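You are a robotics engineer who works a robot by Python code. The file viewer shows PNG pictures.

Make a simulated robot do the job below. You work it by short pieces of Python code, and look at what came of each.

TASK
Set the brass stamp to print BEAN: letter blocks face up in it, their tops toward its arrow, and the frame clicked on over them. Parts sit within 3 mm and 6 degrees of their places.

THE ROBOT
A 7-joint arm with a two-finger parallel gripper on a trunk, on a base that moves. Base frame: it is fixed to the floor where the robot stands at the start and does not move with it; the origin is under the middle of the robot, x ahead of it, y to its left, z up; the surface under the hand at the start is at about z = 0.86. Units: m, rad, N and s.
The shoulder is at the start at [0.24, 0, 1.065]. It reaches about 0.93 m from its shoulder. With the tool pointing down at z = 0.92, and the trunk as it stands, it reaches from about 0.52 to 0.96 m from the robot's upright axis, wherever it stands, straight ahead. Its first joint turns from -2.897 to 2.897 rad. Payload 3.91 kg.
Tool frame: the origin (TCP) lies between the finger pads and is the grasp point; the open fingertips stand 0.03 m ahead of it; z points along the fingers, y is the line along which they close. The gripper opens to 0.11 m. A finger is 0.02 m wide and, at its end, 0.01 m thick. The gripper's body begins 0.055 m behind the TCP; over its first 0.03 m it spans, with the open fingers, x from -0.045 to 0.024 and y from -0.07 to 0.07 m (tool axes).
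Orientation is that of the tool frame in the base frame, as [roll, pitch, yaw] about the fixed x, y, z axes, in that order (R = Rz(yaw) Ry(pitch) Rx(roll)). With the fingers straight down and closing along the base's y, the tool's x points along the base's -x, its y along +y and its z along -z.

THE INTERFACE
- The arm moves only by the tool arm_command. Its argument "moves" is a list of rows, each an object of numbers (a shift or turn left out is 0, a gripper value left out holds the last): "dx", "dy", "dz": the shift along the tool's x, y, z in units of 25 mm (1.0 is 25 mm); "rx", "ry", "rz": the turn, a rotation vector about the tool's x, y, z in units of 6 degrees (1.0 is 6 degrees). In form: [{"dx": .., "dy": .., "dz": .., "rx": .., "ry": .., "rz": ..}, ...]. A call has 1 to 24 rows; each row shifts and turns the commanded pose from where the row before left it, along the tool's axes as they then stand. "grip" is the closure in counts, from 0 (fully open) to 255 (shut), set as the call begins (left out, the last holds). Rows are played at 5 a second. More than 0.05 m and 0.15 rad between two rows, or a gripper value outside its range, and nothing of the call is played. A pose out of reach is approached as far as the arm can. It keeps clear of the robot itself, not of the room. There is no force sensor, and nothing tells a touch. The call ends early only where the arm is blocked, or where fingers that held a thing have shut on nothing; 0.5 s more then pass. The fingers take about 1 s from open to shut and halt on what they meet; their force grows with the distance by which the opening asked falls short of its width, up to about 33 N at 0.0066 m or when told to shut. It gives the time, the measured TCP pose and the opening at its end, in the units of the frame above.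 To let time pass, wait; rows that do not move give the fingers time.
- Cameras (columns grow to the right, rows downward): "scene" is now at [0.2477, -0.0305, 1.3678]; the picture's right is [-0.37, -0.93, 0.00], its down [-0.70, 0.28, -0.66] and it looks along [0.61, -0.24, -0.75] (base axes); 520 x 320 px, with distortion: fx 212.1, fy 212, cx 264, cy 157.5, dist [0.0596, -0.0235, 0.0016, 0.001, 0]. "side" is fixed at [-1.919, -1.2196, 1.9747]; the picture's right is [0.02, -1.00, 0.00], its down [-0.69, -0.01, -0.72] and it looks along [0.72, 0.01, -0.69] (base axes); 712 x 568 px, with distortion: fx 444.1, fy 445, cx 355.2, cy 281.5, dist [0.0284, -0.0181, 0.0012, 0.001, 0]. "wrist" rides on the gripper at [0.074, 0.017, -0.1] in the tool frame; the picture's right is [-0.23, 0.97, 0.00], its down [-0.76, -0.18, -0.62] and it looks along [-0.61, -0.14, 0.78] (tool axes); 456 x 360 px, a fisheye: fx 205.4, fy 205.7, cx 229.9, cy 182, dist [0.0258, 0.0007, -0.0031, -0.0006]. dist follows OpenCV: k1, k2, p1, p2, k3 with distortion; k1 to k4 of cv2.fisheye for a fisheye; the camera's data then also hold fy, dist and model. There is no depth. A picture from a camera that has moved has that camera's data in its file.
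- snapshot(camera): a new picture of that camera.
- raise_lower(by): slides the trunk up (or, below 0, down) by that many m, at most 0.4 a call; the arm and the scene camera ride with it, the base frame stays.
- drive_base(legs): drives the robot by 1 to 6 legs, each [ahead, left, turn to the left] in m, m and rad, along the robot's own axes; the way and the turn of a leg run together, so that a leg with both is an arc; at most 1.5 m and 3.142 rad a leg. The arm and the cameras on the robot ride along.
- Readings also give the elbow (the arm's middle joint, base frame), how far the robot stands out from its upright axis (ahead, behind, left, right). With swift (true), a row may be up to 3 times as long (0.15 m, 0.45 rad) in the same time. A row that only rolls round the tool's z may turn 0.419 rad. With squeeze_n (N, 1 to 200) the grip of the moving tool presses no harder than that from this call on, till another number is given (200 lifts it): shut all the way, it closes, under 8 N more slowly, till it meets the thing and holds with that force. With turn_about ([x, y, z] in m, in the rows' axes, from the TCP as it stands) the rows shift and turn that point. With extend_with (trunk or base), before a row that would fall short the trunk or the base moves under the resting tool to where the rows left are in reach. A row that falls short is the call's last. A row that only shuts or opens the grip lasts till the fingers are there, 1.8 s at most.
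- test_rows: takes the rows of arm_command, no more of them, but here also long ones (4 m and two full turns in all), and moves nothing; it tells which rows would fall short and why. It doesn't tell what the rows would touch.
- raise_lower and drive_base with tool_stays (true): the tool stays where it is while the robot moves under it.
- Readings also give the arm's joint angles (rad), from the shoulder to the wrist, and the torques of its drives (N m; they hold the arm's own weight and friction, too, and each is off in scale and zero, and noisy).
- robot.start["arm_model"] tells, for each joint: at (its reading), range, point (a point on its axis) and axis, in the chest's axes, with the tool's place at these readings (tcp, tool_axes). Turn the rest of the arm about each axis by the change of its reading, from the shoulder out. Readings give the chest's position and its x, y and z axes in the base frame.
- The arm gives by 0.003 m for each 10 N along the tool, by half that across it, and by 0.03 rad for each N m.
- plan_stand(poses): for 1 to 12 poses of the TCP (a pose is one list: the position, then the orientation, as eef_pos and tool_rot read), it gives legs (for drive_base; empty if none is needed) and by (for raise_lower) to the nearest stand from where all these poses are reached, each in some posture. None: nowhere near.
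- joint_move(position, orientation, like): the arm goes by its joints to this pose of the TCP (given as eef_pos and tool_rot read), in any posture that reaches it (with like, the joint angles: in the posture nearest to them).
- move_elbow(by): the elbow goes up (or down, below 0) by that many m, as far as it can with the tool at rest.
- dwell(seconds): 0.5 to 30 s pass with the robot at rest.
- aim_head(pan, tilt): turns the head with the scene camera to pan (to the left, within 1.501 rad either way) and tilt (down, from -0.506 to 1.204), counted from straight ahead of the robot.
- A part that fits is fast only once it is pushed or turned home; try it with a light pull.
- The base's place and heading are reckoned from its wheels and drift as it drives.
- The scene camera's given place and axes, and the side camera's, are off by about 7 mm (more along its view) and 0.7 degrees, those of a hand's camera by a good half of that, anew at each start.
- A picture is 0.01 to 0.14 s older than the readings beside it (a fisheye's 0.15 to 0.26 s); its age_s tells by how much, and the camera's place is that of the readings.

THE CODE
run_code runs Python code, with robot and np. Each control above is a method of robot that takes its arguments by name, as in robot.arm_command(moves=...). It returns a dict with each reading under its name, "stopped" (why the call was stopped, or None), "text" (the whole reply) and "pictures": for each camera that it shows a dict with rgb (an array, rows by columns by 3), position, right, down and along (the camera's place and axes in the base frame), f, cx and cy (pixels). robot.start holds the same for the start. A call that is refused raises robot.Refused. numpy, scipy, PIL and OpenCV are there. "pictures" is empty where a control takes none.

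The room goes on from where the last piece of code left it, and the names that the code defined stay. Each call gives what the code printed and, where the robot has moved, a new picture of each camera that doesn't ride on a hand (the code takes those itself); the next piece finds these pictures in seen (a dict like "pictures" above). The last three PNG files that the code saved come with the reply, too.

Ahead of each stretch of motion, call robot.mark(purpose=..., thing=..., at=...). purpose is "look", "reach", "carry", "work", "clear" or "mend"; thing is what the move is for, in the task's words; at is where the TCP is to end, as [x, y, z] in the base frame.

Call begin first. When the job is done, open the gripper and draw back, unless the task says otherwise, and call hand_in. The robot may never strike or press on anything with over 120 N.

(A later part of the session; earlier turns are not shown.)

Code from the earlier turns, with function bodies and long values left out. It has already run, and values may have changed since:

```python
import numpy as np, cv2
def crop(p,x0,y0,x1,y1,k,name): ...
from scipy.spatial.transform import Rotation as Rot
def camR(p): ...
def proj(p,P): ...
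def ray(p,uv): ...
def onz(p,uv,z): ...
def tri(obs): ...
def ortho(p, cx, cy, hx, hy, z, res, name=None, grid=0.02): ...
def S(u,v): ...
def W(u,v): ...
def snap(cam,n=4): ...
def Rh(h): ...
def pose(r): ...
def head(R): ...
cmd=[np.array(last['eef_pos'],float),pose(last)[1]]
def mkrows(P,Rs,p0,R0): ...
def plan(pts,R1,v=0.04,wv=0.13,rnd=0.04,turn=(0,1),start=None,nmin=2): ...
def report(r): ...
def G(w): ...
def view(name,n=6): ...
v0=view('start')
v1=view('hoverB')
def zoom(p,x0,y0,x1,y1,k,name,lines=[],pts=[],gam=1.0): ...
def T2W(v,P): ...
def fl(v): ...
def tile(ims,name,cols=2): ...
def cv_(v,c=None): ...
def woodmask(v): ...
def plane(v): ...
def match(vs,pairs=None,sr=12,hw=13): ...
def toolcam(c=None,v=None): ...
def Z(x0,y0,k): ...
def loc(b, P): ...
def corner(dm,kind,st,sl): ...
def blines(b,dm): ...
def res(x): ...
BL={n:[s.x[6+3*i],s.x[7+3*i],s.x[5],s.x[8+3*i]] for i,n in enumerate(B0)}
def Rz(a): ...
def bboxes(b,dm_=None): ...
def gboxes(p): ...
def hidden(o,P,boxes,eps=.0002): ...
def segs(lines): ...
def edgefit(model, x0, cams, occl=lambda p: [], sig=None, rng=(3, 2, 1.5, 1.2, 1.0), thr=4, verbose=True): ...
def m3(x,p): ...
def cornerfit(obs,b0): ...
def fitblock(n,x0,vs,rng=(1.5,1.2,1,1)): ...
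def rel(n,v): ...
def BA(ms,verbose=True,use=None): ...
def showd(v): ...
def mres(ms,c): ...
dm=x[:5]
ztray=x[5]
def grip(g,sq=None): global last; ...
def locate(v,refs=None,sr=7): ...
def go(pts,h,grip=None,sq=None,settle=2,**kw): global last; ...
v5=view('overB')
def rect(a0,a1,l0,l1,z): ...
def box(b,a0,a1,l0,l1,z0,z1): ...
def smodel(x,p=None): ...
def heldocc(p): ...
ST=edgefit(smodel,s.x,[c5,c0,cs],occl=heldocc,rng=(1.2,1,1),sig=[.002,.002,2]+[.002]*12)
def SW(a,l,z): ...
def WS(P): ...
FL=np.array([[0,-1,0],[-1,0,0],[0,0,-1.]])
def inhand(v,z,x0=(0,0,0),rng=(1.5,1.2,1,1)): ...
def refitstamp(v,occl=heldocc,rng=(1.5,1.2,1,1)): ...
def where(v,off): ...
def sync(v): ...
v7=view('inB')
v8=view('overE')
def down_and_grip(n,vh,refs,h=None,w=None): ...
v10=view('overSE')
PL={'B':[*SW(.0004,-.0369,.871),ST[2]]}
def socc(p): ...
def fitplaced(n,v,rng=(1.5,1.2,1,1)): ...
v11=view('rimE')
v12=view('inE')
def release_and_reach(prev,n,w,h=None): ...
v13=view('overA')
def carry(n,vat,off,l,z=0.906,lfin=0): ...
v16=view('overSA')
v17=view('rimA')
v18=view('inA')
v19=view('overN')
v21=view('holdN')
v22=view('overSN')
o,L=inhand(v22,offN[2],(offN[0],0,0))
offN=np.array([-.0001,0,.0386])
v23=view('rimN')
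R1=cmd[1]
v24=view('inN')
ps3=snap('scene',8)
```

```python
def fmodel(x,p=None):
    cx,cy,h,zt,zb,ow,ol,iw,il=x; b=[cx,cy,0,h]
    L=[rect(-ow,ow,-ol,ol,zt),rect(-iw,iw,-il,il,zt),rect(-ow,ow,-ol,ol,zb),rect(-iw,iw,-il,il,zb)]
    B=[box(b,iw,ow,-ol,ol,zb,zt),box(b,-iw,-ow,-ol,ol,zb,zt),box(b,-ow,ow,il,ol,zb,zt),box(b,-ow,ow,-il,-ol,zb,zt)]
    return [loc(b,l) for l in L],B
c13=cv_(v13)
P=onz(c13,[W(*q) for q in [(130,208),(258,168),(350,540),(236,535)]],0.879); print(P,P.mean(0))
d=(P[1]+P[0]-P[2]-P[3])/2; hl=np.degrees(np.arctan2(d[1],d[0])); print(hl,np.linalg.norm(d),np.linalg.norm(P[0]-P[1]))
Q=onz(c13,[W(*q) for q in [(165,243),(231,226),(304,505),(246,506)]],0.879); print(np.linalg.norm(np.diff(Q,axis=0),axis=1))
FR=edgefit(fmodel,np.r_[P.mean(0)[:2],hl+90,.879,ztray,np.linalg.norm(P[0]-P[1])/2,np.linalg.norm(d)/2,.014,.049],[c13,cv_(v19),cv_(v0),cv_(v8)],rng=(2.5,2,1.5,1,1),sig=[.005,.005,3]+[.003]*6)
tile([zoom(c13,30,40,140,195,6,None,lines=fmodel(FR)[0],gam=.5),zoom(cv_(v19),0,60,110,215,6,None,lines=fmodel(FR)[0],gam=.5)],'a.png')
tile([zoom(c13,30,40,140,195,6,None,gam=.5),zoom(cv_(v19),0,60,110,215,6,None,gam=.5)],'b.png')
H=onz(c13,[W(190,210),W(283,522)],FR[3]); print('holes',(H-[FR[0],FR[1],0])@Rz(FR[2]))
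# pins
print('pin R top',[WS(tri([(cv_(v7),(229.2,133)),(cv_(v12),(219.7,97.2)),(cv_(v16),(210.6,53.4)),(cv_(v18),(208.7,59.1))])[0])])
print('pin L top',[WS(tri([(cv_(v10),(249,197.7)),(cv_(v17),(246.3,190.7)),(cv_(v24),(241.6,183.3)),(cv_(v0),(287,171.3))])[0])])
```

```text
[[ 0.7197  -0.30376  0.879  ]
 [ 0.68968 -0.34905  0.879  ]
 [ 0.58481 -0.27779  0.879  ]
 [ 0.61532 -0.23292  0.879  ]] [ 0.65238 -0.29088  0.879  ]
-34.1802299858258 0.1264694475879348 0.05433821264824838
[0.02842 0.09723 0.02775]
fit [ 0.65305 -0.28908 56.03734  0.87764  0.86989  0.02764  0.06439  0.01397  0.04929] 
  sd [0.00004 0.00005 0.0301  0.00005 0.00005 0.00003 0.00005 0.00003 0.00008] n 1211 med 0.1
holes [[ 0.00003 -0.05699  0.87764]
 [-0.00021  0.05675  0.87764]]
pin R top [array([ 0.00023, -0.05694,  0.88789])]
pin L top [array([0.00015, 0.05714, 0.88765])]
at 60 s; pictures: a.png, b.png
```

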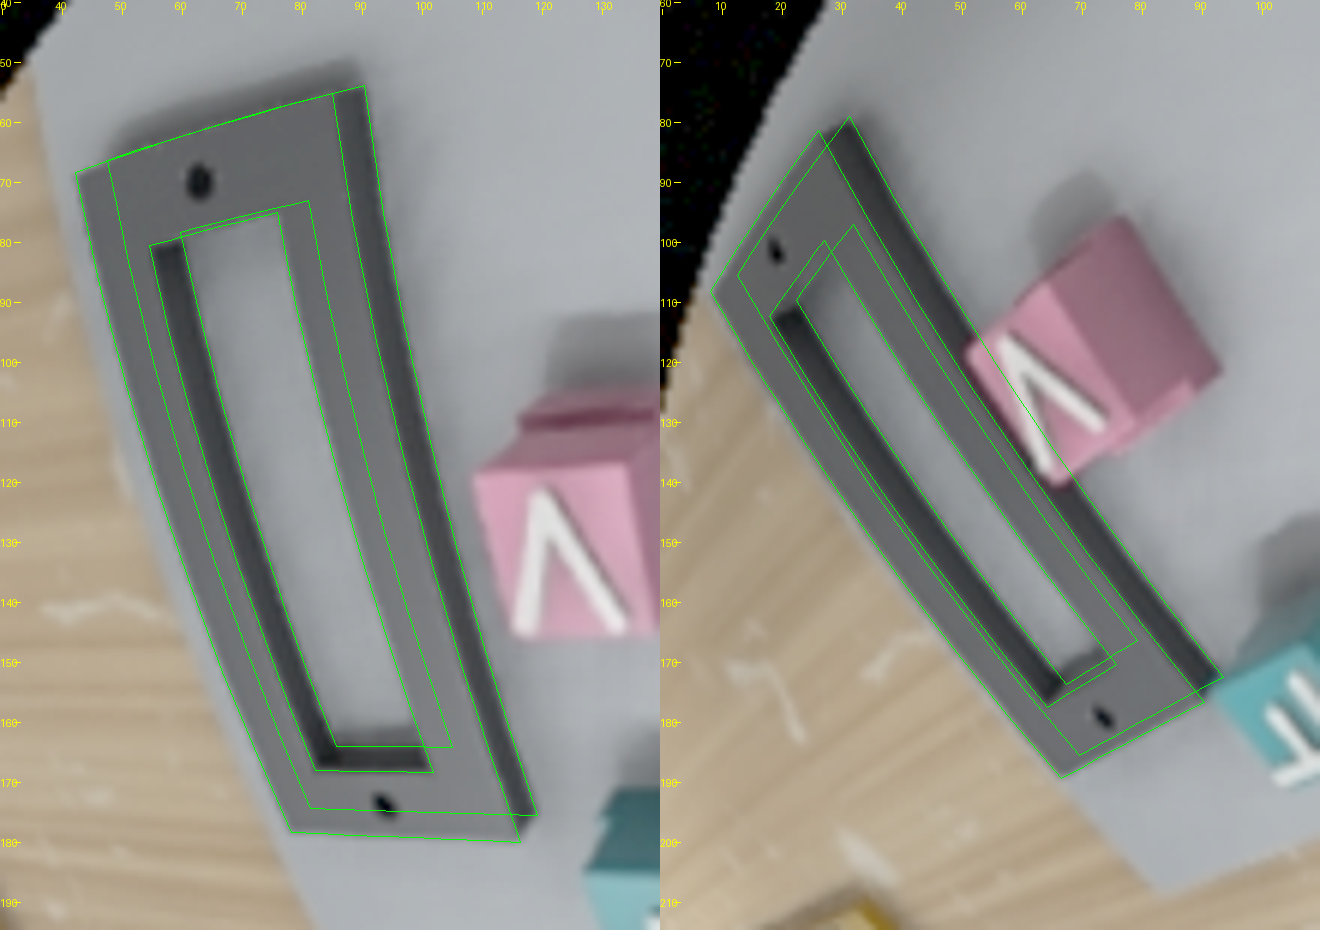

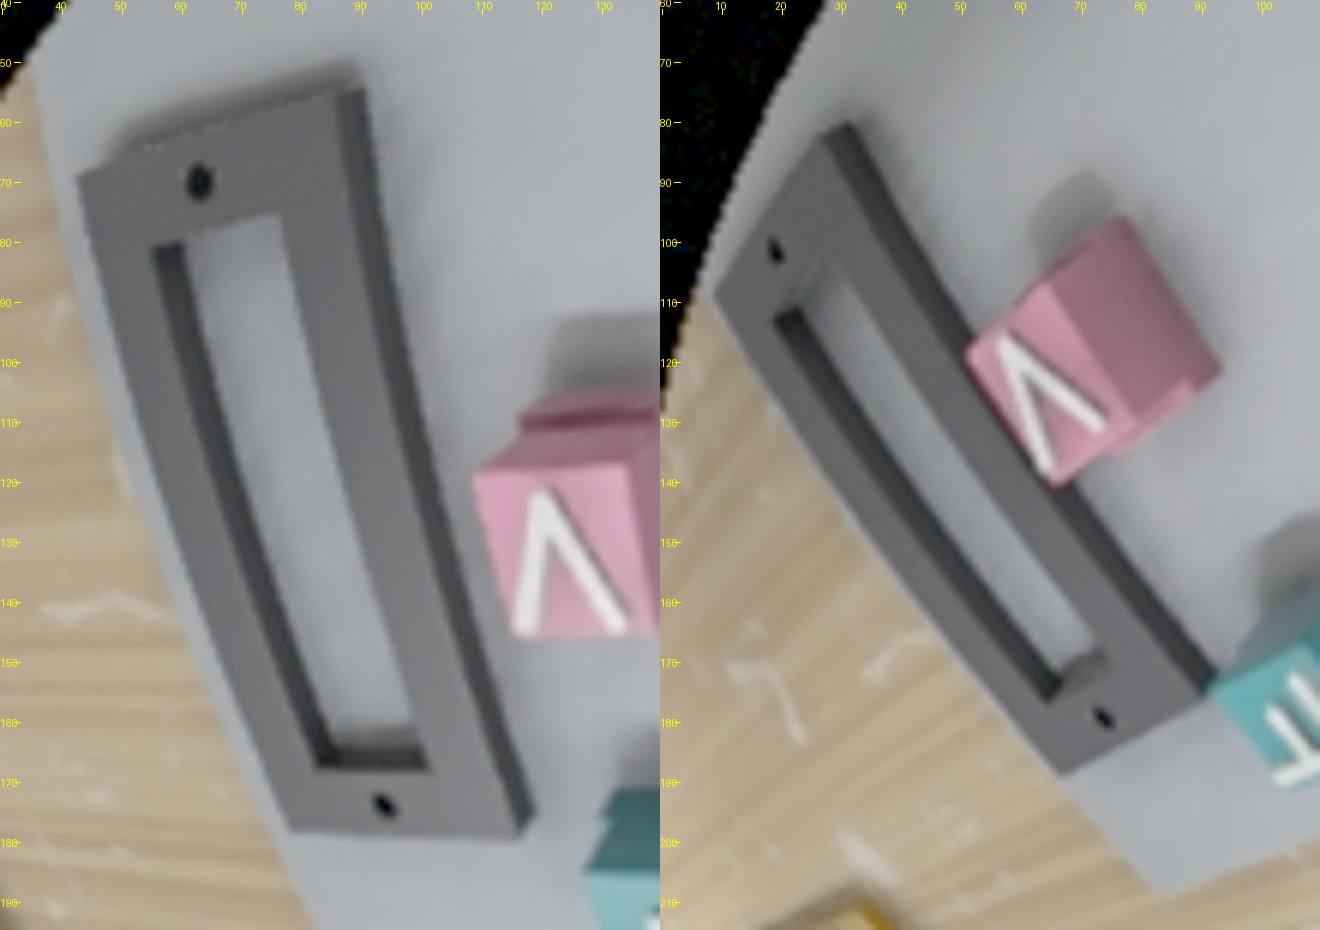

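```python
tc=toolcam()
def onx(uv,x=.0095):
    d=ray(tc,uv); return tc['position']+d*((x-tc['position'][0])/d[:,0])[:,None]
print((onx([(270.1,137.2),(279,135.7),(284.5,137),(293.5,156.3),(302.5,157),(330,213)])-[0,.02525,0])*1e3)
print((onx([(196.5,152.3),(185,154.8),(177.3,178),(168.7,181.7),(150,235)])+[0,.02525,0])*1e3)
P=onz(c13,[W(*q) for q in [(326,357),(402,346),(416,437),(346,437)]],ztray+dm[2]); print(P.mean(0))
fitblock('V',[*P.mean(0)[:2],147],[v13,v19,v1],rng=(3,2,1.5,1,1))
P=onz(c13,[W(*q) for q in [(382,557),(447,556),(460,610),(398,607)]],ztray+dm[2])
fitblock('F',[*P.mean(0)[:2],-125],[v13,v19,v1],rng=(3,2,1.5,1,1))
for n in 'VF': print(n,np.round((loc(BL[n],[corner(dm,'t',a,b) for a in(-1,1) for b in(-1,1)])-[FR[0],FR[1],ztray])@Rz(FR[2])*1e3,1))
zoom(c13,90,90,180,210,8,'a.png',lines=blines(BL['V'],dm)+blines(BL['F'],dm),gam=.6)
```

```text
[[  9.5       0.70168  28.11825]
 [  9.5       6.86203  28.04284]
 [  9.5       9.98041  24.89516]
 [  9.5       9.77132   0.53059]
 [  9.5      14.46984  -1.6771 ]
 [  9.5      14.58356 -44.07802]]
[[  9.5      -0.5107   27.29802]
 [  9.5      -9.21904  27.35935]
 [  9.5      -9.14206   0.38511]
 [  9.5     -14.45989  -1.71784]
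 [  9.5     -14.84708 -41.54408]]
[ 0.61821 -0.3396   0.893  ]
fit [  0.61772  -0.33929 146.135  ] 
  sd [0.00004 0.00004 0.21391] n 253 med 0.16
fit [   0.56148   -0.30138 -124.42361] 
  sd [0.00005 0.00006 0.28549] n 230 med 0.19
V [[-49.8 -11.3  23.7]
 [-72.9 -11.4  23.7]
 [-49.8  13.9  23.7]
 [-72.9  13.8  23.7]]
F [[-48.7  80.5  23.7]
 [-48.8  57.4  23.7]
 [-73.9  80.7  23.7]
 [-74.1  57.6  23.7]]
at 60 s; pictures: a.png
```

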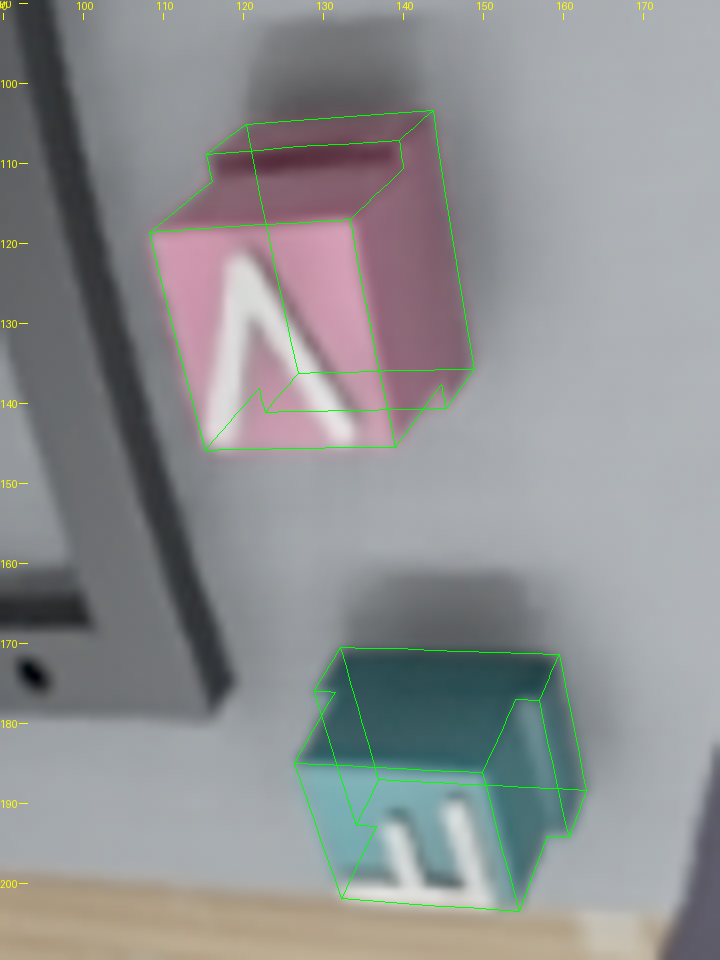

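```python
PL['N']=[*SW(.0004,.0355,.8715),ST[2]]
sync(v24); p0=cmd[0].copy(); t=np.array([FR[0],FR[1],.937]); path=[[p0[0],p0[1],.975],[t[0],t[1],.975],t]
rows,_,_=plan(path,Rh(FR[2]+180),rnd=.035,turn=(.12,.9),wv=.145); tx=robot.test_rows(moves=rows)['text']; print(len(rows),tx)
assert 'every row' in tx and len(rows)<=22
robot.mark(purpose='clear',thing='letter block N',at=[float(x) for x in p0])
grip(G(0.067))
robot.mark(purpose='reach',thing='frame',at=[float(FR[0]),float(FR[1]),0.899])
go(path,FR[2]+180,rnd=.035,turn=(.12,.9),wv=.145)
v25=view('overF'); locate(v25,[v0,v5,v8,v13,v19])
def fitframe(v):
    x=edgefit(lambda x,p:fmodel(np.r_[x,FR[3:]]),FR[:3].copy(),[cv_(v)],occl=lambda p:sum([bboxes(b) for b in BL.values()],[]),rng=(2,1.5,1,1)); FR[:3]=x
    p=cv_(v); o=(np.array([x[0],x[1],FR[4]])-p['tp'])@p['tR']; print('frame in tool',np.round(o*1e3,2),'dh %.2f'%((x[2]-head(p['tR']))%360-180),'tilt',np.round(np.degrees(p['tR'][:,2]@Rz(x[2]))[:2],2)); return o
fitframe(v25)
crop(v25,0,0,456,360,3,'a.png')
zoom(cv_(v25),140,40,350,240,6,'b.png',lines=fmodel(FR)[0]+blines(BL['V'],dm),gam=.6)
```

```text
18 every row is in reach
t 61.4 pos [0.7167 0.032  0.9123] head 143.03 zaxis [-0.0071 -0.0034 -1.    ] w 0.0672 stopped None
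 err mm [ 1.49 -0.67  0.88] rot err deg [-0.16  0.09  0.05]
 q [-1.014, 1.651, 1.496, 1.881, 1.466, 1.62, 1.344] tau [-0.88, 18.4, -8.22, -0.86, -0.04, -0.08, -0.03] elbow [0.4617, 0.2863, 1.0983] chest [0.1403, 0.0008, 1.0657] base [0.0009, 0.001, -0.004]
20 rows
t 65.6 pos [ 0.6528 -0.2889  0.939 ] head 236.08 zaxis [-0.0009 -0.0013 -1.    ] w 0.0672 stopped None
 err mm [-0.25  0.18  2.  ] rot err deg [-0.08  0.05  0.04]
 q [-0.288, 1.848, 1.599, 1.772, 1.306, 1.491, -0.874] tau [-0.88, 19.54, -7.94, -2.55, -0.04, -0.18, 0.02] elbow [0.5807, 0.0684, 1.1632] chest [0.1403, 0.0007, 1.0657] base [0.0009, 0.001, -0.004]
matches 63 rms 0.69
  overF true-read [ 0.27  0.23 -1.66] [ 0.16 -0.1  -0.05]  true-cmd [0.02 0.41 0.34] [ 0.08 -0.05 -0.01]
fit [ 0.65306 -0.28881 55.81593] 
  sd [0.00003 0.00002 0.03319] n 612 med 0.28
frame in tool [ 0.07  0.23 67.44] dh -0.21 tilt [0.1 0. ]
at 66 s; pictures: scene, side, a.png, b.png
```

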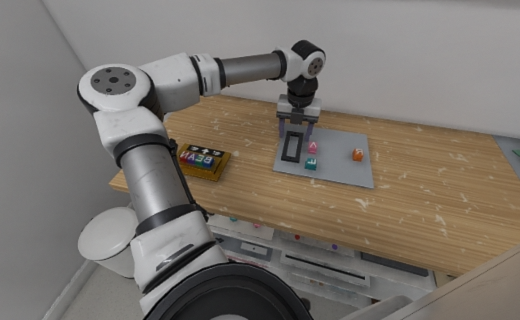

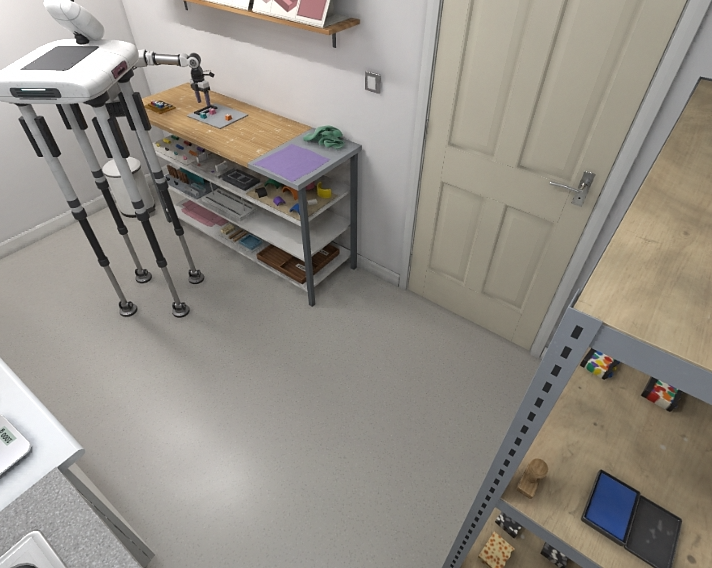

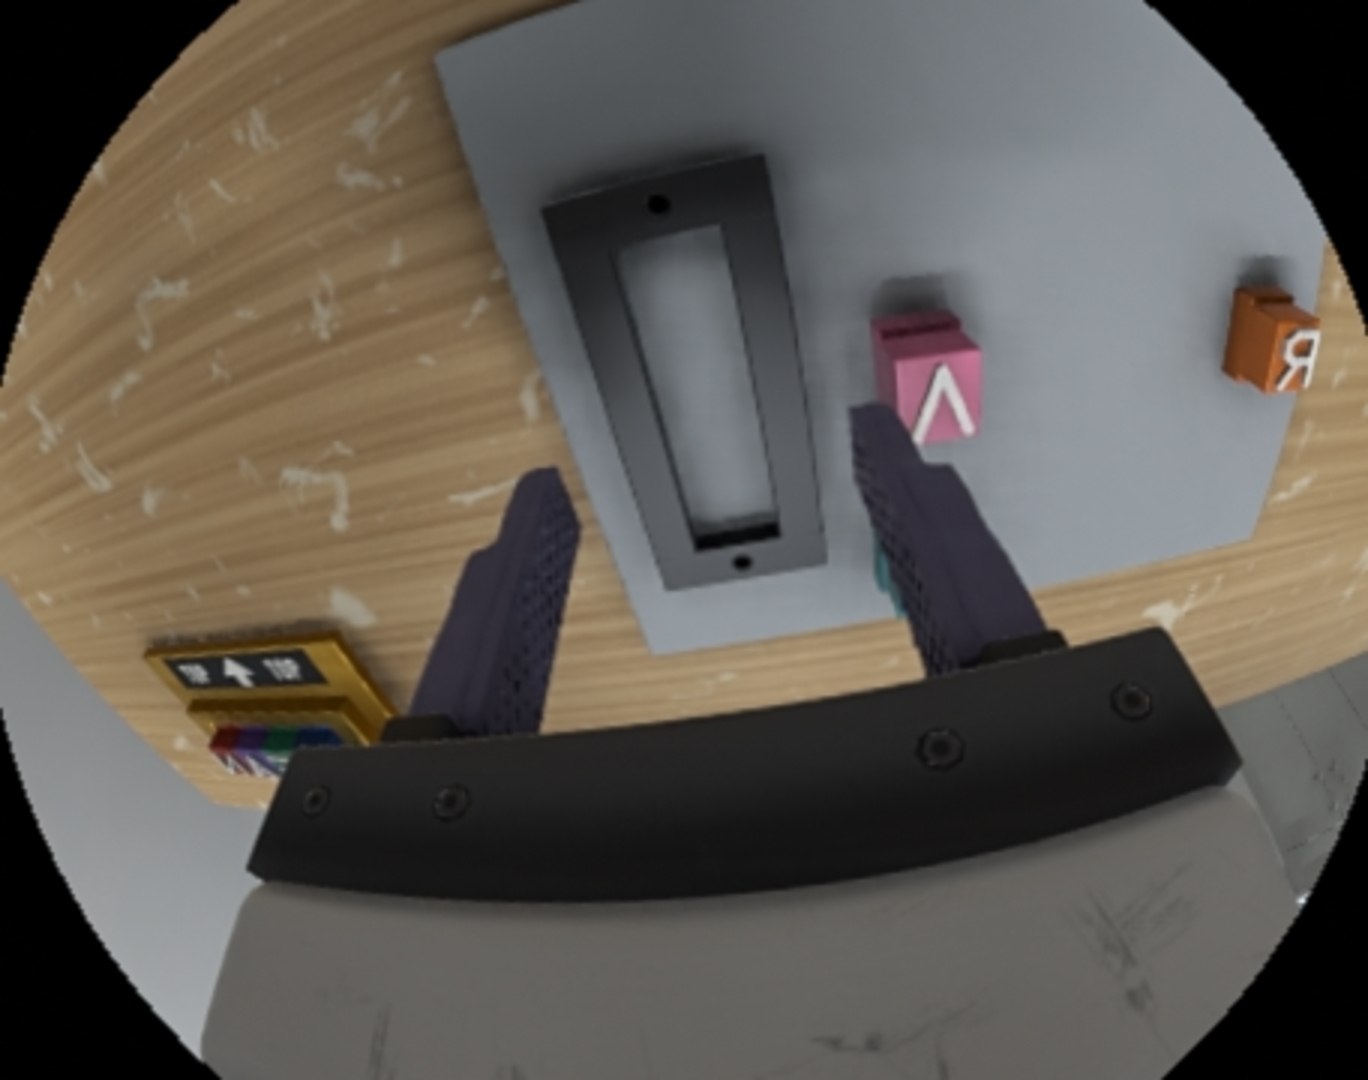

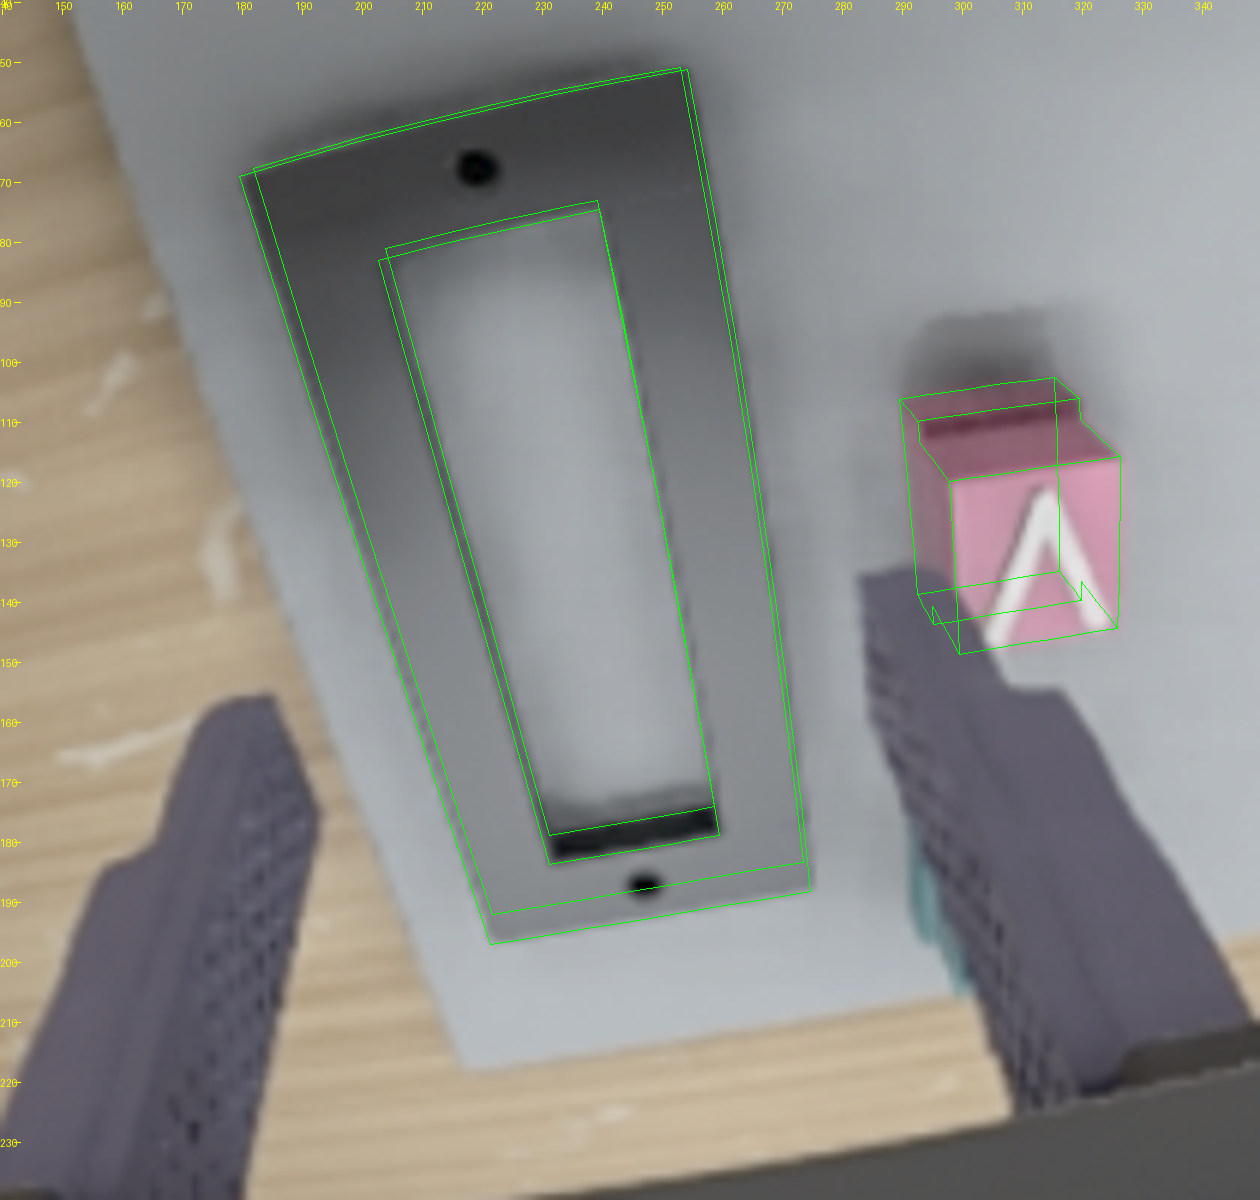

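```python
sync(v25); R1=cmd[1]
go([[FR[0],FR[1],0.8993]],R1,v=0.011)
v26=view('atF'); locate(v26,[v13,v19,v25]); o=fitframe(v26)
zoom(cv_(v26),130,40,360,240,6,'b.png',lines=fmodel(FR)[0]+blines(BL['V'],dm),gam=.6)
ps4=snap('scene',8); zoom(ps4,160,138,238,188,14,'c.png',gam=.7)
```

```text
8 rows
t 67.2 pos [ 0.654  -0.288   0.8995] head 236.08 zaxis [-0.0009 -0.0013 -1.    ] w 0.0672 stopped None
 err mm [0.94 0.81 0.2 ] rot err deg [-0.16  0.1   0.05]
 q [-0.283, 1.801, 1.658, 1.789, 1.363, 1.438, -0.888] tau [-0.97, 19.07, -8.07, -2.1, -0.03, -0.15, 0.03] elbow [0.5865, 0.0625, 1.1424] chest [0.1403, 0.0008, 1.0657] base [0.0009, 0.001, -0.004]
matches 36 rms 0.58
  atF true-read [-0.32 -1.24 -0.13] [ 0.07 -0.07 -0.07]  true-cmd [ 0.62 -0.44  0.07] [-0.09  0.03 -0.02]
fit [ 0.65304 -0.28888 55.76153] 
  sd [0.00002 0.00002 0.02955] n 684 med 0.26
frame in tool [-0.74  0.06 29.48] dh -0.25 tilt [ 0.01 -0.02]
at 67 s; pictures: scene, side, b.png, c.png
```

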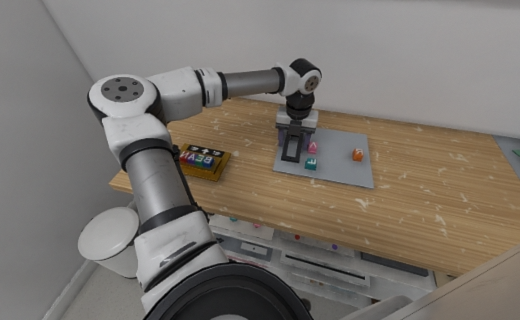

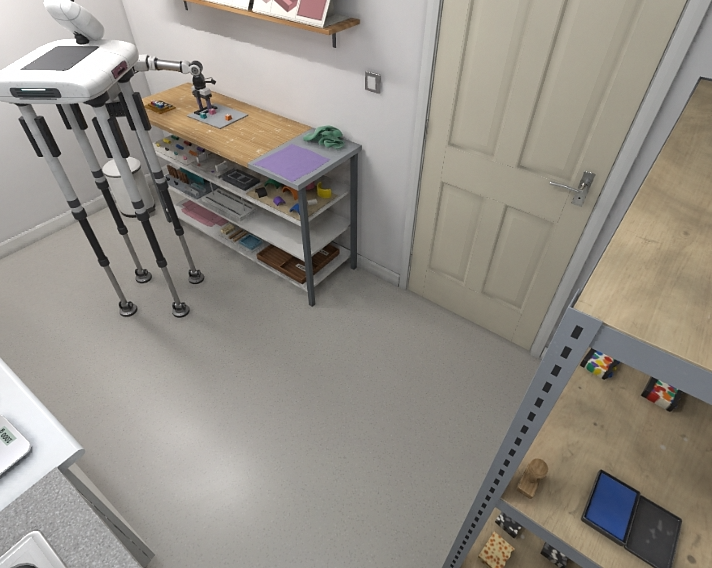

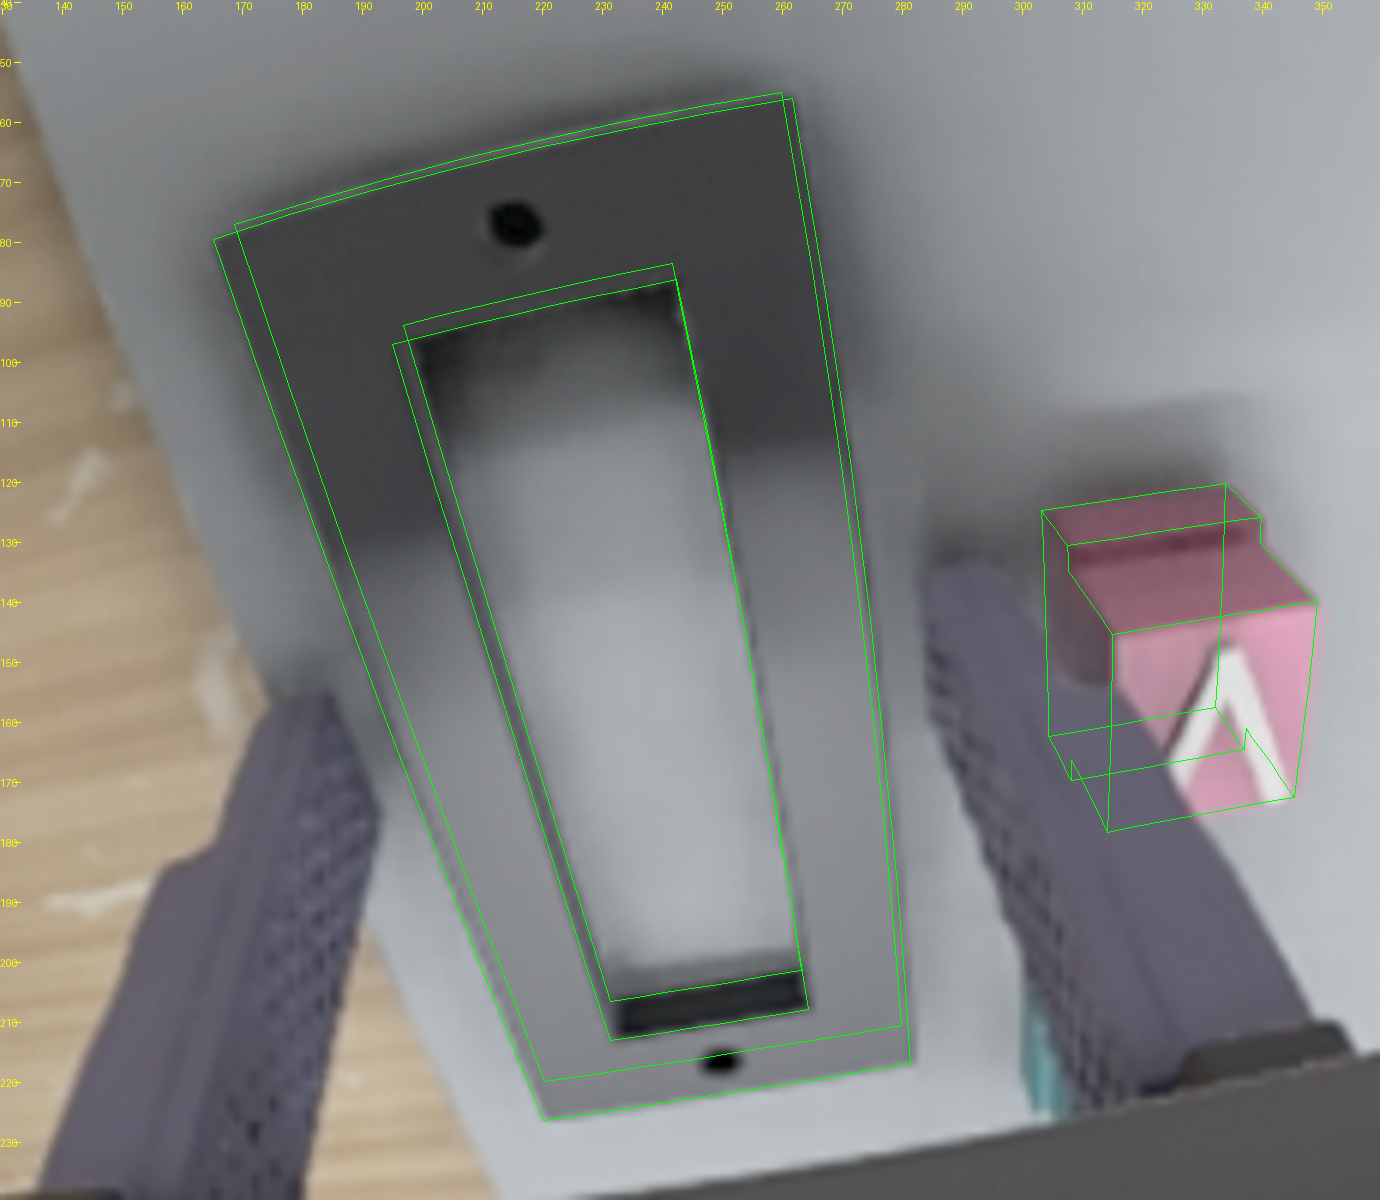

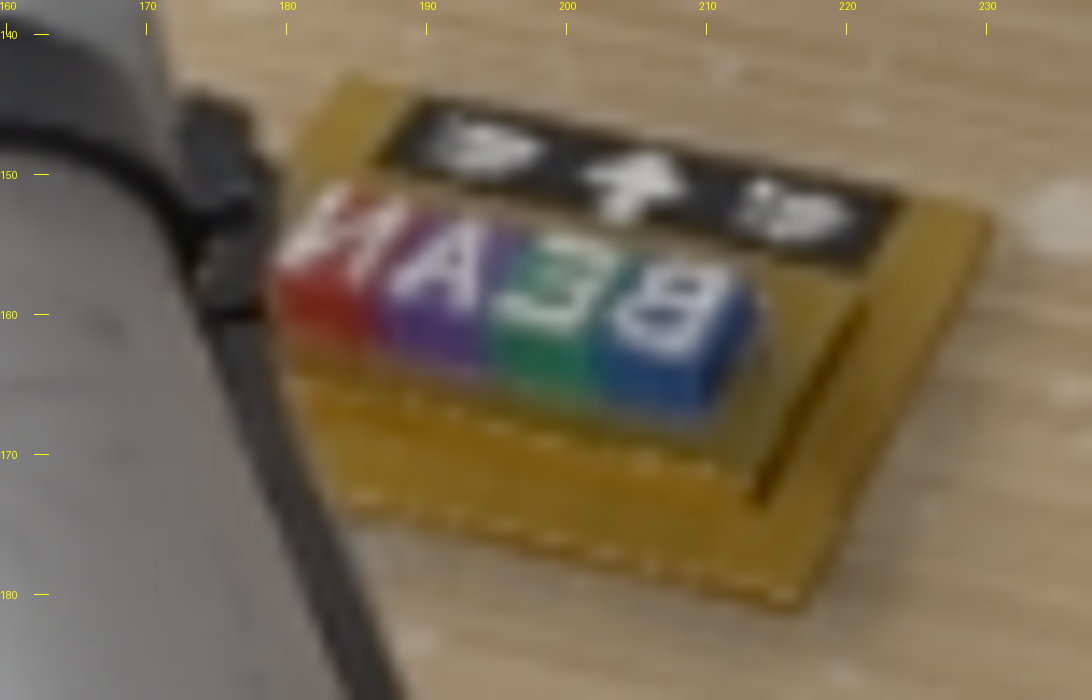

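```python
r=grip(255,200)
v27=view('holdF'); locate(v27,[v19,v25,v26]); offF=fitframe(v27)
assert 0.051<r['width']<0.058
sync(v27); R1=Rh(ST[2]+180); p0=cmd[0].copy(); t=SW(0,0,0.914)-R1@offF
robot.mark(purpose='carry',thing='frame',at=[float(x) for x in SW(0,0,.881)-R1@offF])
go([[p0[0],p0[1],0.985],[t[0],t[1],0.985],t],R1,rnd=.035,turn=(.14,.9),wv=.13,v=.035)
v28=view('overSF'); locate(v28,[v5,v10,v16])
crop(v28,0,0,456,360,3,'a.png')
zoom(cv_(v28),130,40,330,240,6,'b.png',gam=.6)
```

```text
t 68.4 pos [ 0.654  -0.288   0.8996] head 236.08 zaxis [-0.0009 -0.0013 -1.    ] w 0.0547 stopped None
 err mm [0.94 0.81 0.3 ] rot err deg [-0.16  0.1   0.05]
 q [-0.283, 1.803, 1.658, 1.789, 1.363, 1.438, -0.888] tau [-1.13, 19.42, -7.93, -1.72, 0.05, -0.18, 0.02] elbow [0.5865, 0.0625, 1.1424] chest [0.1403, 0.0008, 1.0657] base [0.0009, 0.001, -0.004]
matches 57 rms 0.41
  holdF true-read [-0.59 -0.97 -0.6 ] [ 0.12 -0.09 -0.06]  true-cmd [ 0.35 -0.16 -0.3 ] [-0.04  0.02 -0.01]
fit [ 0.65327 -0.28847 55.81994] 
  sd [0.00002 0.00002 0.02943] n 638 med 0.23
frame in tool [-0.4  -0.31 29.1 ] dh -0.20 tilt [ 0.05 -0.01]
22 rows
t 72.9 pos [0.6932 0.0045 0.9445] head 143.38 zaxis [ 0.0071 -0.0015 -1.    ] w 0.0547 stopped None
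 err mm [0.25 0.08 1.4 ] rot err deg [-0.09 -0.41  0.12]
 q [-1.002, 1.691, 1.429, 1.96, 1.408, 1.651, 1.236] tau [-0.78, 17.41, -8.16, -1.68, -0.04, -0.07, 0.0] elbow [0.4628, 0.2813, 1.1133] chest [0.1403, 0.0008, 1.065] base [0.0009, 0.001, -0.004]
matches 75 rms 0.19
  overSF true-read [-1.9  -0.39 -1.04] [ 0.05  0.09 -0.02]  true-cmd [-1.65 -0.31  0.35] [-0.03 -0.32  0.1 ]
at 73 s; pictures: scene, side, a.png, b.png
```

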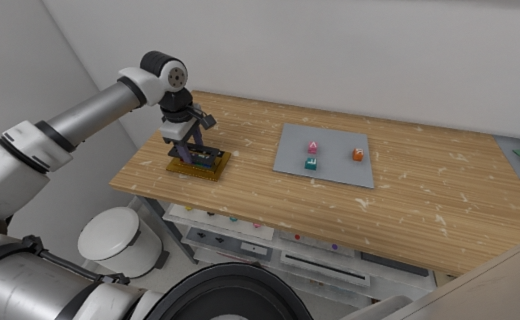

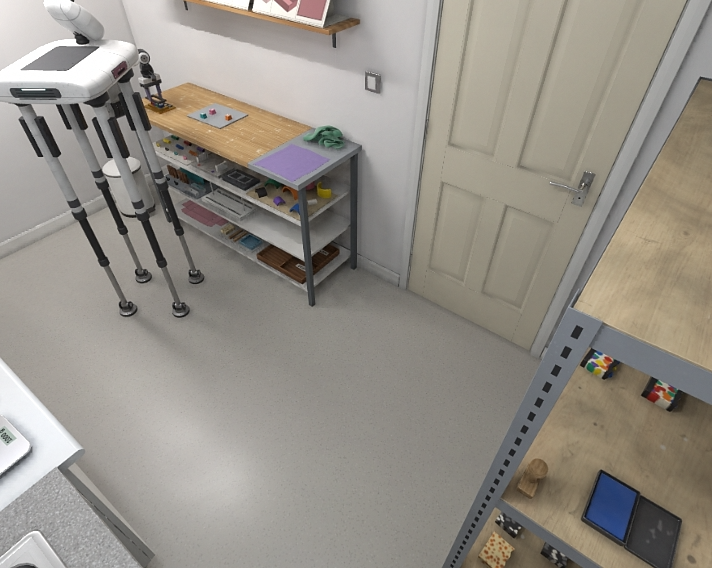

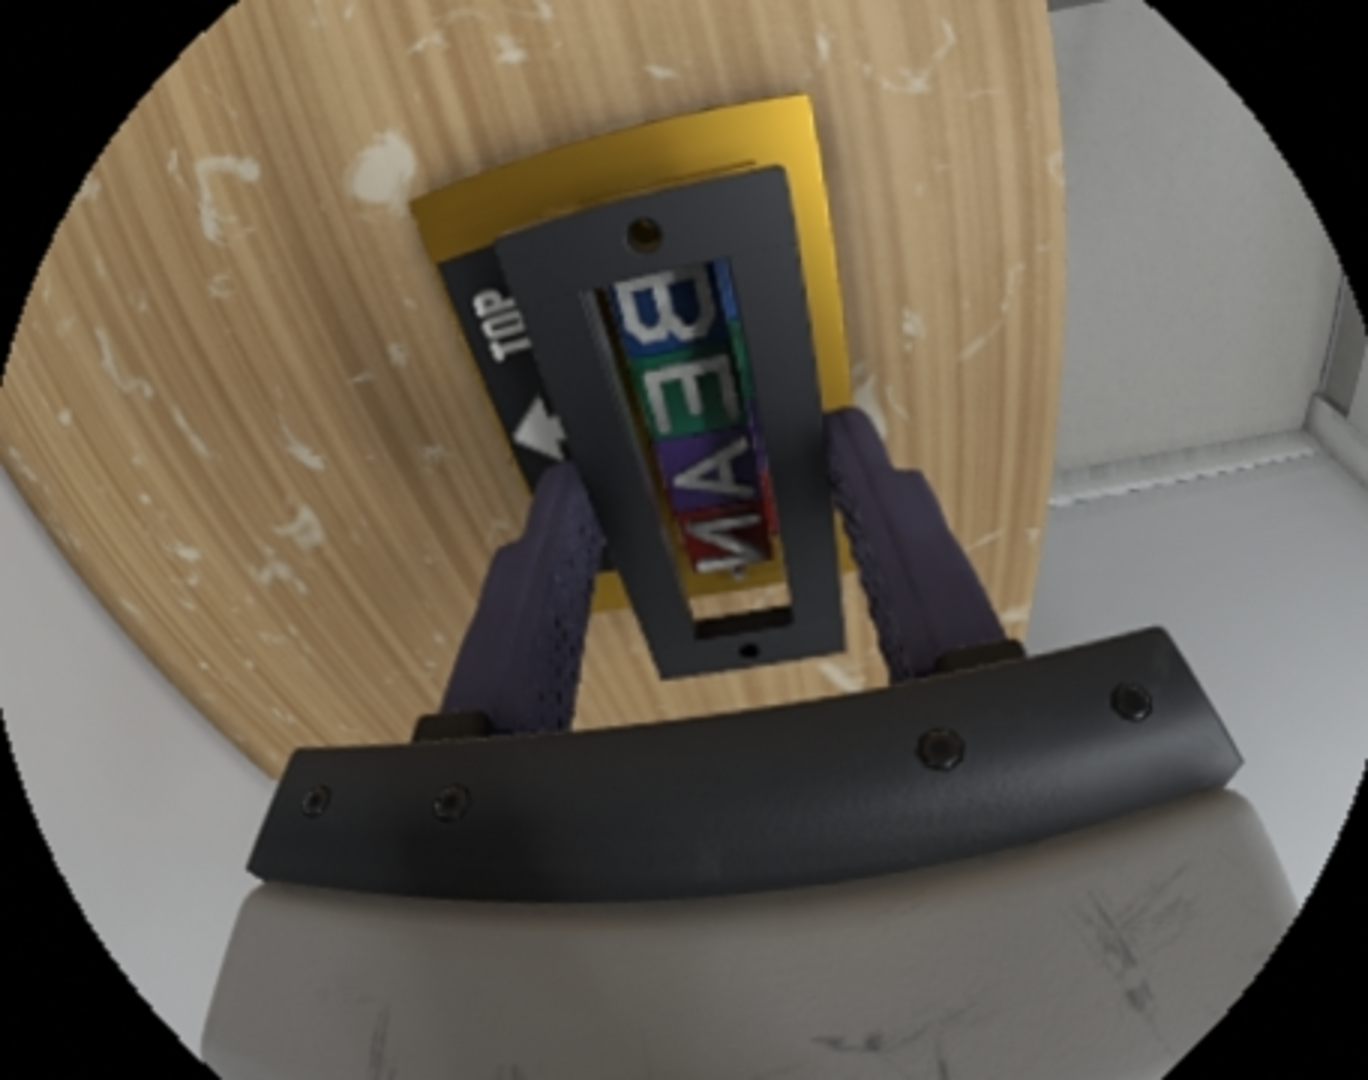

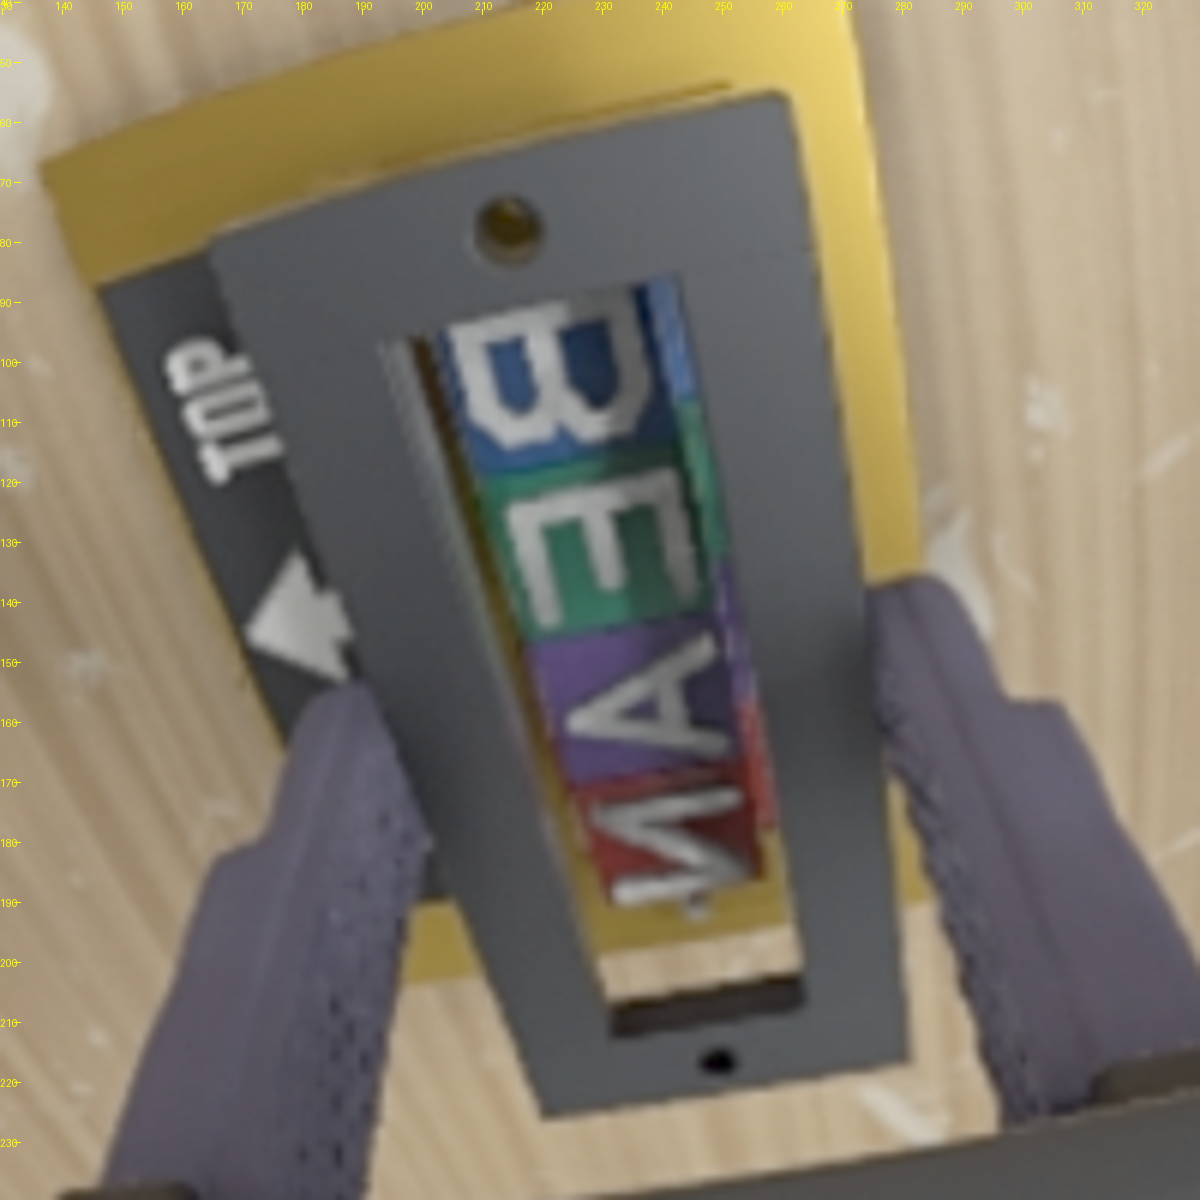

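```python
def frame_in_hand(v,x0):
    p=cv_(v)
    def m(x,p):
        Rr=Rot.from_rotvec(np.radians(x[3:6])).as_matrix()@FL; f=lambda P:T2W(p,np.asarray(P)@Rr.T+x[:3])
        L,B=fmodel(np.r_[0,0,0,FR[3]-FR[4],0,FR[5:]]); return [f(l) for l in L[:2]]+[f(L[3][2:4])],[(f(c),p['tR']@Rr@R,e) for c,R,e in B]
    x=edgefit(m,np.array(x0,float),[p],rng=(1.5,1.2,1,1),sig=[.001,.001,.001,.5,1,.5],verbose=False); print('frame in hand mm',np.round(x[:3]*1e3,2),'deg',np.round(x[3:],2)); return x,m(x,p)
xf,(L,Bf)=frame_in_hand(v28,np.r_[offF,0,0,0])
zh=offF[2]-(FR[3]-FR[4])
d=ray(tc,[(214.6,77.9),(249.25,216.6)]); HO=tc['position']+d*((zh-tc['position'][2])/d[:,2])[:,None]; print('holes in tool',np.round(HO*1e3,2),np.linalg.norm(HO[0]-HO[1]))
HO[:,2]=offF[2]
PIN=np.array([SW(.00023,-.05694,.8878),SW(.00015,.05714,.8878)])
def holes(v):
    p=cv_(v); H=WS(T2W(p,HO)); print('hole-pin (a,l) mm',np.round((H-WS(PIN))[:,:2]*1e3,2).tolist(),'bottom z',np.round(H[:,2]*1e3,2),'tilt',np.round(np.degrees(p['tR'][:,2]@Rz(ST[2]))[:2],2))
holes(v28)
print('pin L reproj',proj(cv_(v28),PIN[1]))
for n in 'BEAN':
    b=PL[n]; x=edgefit(lambda x,p:(blines([x[0],x[1],b[2],x[2]],dm),bboxes([x[0],x[1],b[2],x[2]])),np.array(b)[[0,1,3]],[cv_(v28)],occl=lambda p:Bf+smodel(ST)[1]+sum([bboxes(c) for k,c in PL.items() if k!=n],[]),rng=(1.5,1,1),verbose=False); print(n,np.round(WS([x[0],x[1],0])[:2]*1e3,2),round(x[2]-ST[2],2))
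zoom(cv_(v28),130,25,330,235,6,'b.png',lines=L+smodel(ST)[0][4:]+blines(PL['N'],dm),pts=list(PIN),gam=.6)
```

```text
frame in hand mm [ 0.05 -0.03 28.69] deg [ 0.56  0.27 -0.  ]
holes in tool [[ 56.75   0.25  21.35]
 [-57.49  -0.08  21.35]] 0.11424781853530251
hole-pin (a,l) mm [[-1.69, -1.36], [-1.47, -1.19]] bottom z [914.19 914.52] tilt [0.27 0.16]
pin L reproj [[245.68994 191.29993]]
B [  0.62 -36.7 ] -0.57
E [  0.37 -12.68] -0.19
A [ 0.3  10.64] 1.24
N [ 0.14 35.  ] -0.33
at 73 s; pictures: b.png
```

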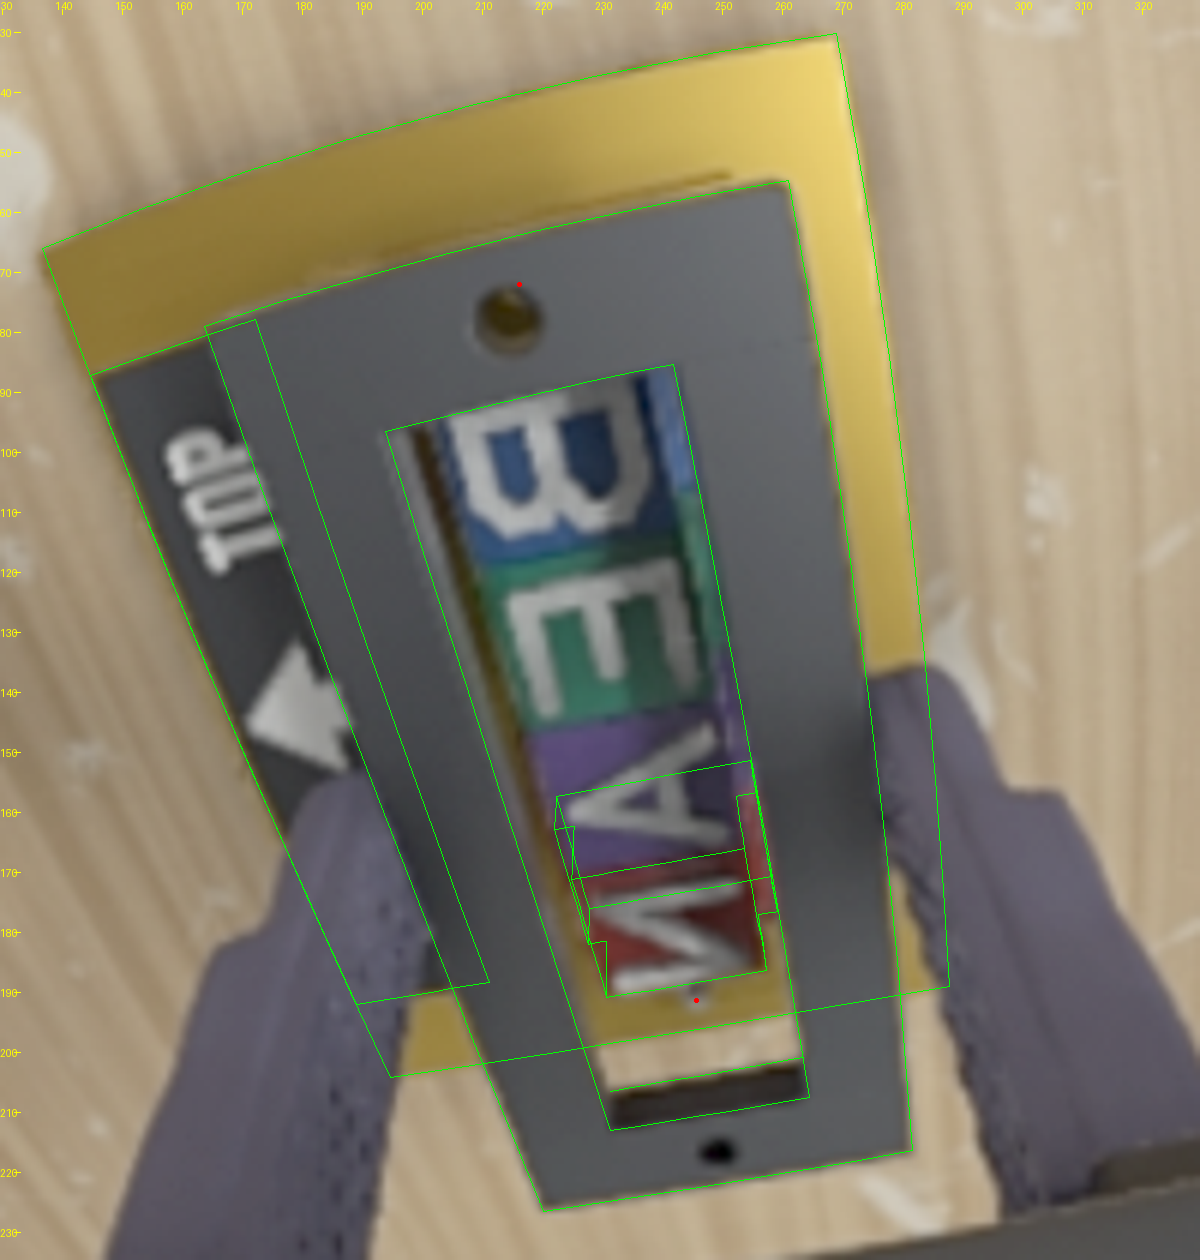

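```python
HC=HO.mean(0); sync(v28); R1=cmd[1]
go([SW(.0002,-.0002,.906)-R1@HC,SW(.0002,-.0002,.8988)-R1@HC],R1,v=0.005,rnd=.003)
v29=view('rimF'); locate(v29,[v10,v11,v28]); holes(v29)
zoom(cv_(v29),130,25,330,235,6,'b.png',lines=smodel(ST)[0][4:5],pts=list(PIN),gam=.6)
```

```text
8 rows
t 74.6 pos [0.6948 0.0044 0.9274] head 143.38 zaxis [ 0.0071 -0.0015 -1.    ] w 0.0547 stopped None
 err mm [ 1.64  0.46 -0.5 ] rot err deg [-0.05 -0.09  0.02]
 q [-1.0, 1.672, 1.457, 1.963, 1.436, 1.632, 1.236] tau [-0.93, 17.4, -7.97, -1.65, 0.03, -0.12, -0.01] elbow [0.4637, 0.2829, 1.1059] chest [0.1403, 0.0008, 1.065] base [0.0009, 0.001, -0.004]
matches 75 rms 0.16
  rimF true-read [-1.33 -0.32  0.7 ] [0.03 0.08 0.01]  true-cmd [0.32 0.13 0.2 ] [-0.03 -0.01  0.04]
hole-pin (a,l) mm [[0.13, -0.1], [0.26, 0.07]] bottom z [898.86 899.15] tilt [0.3  0.15]
at 75 s; pictures: scene, side, b.png
```

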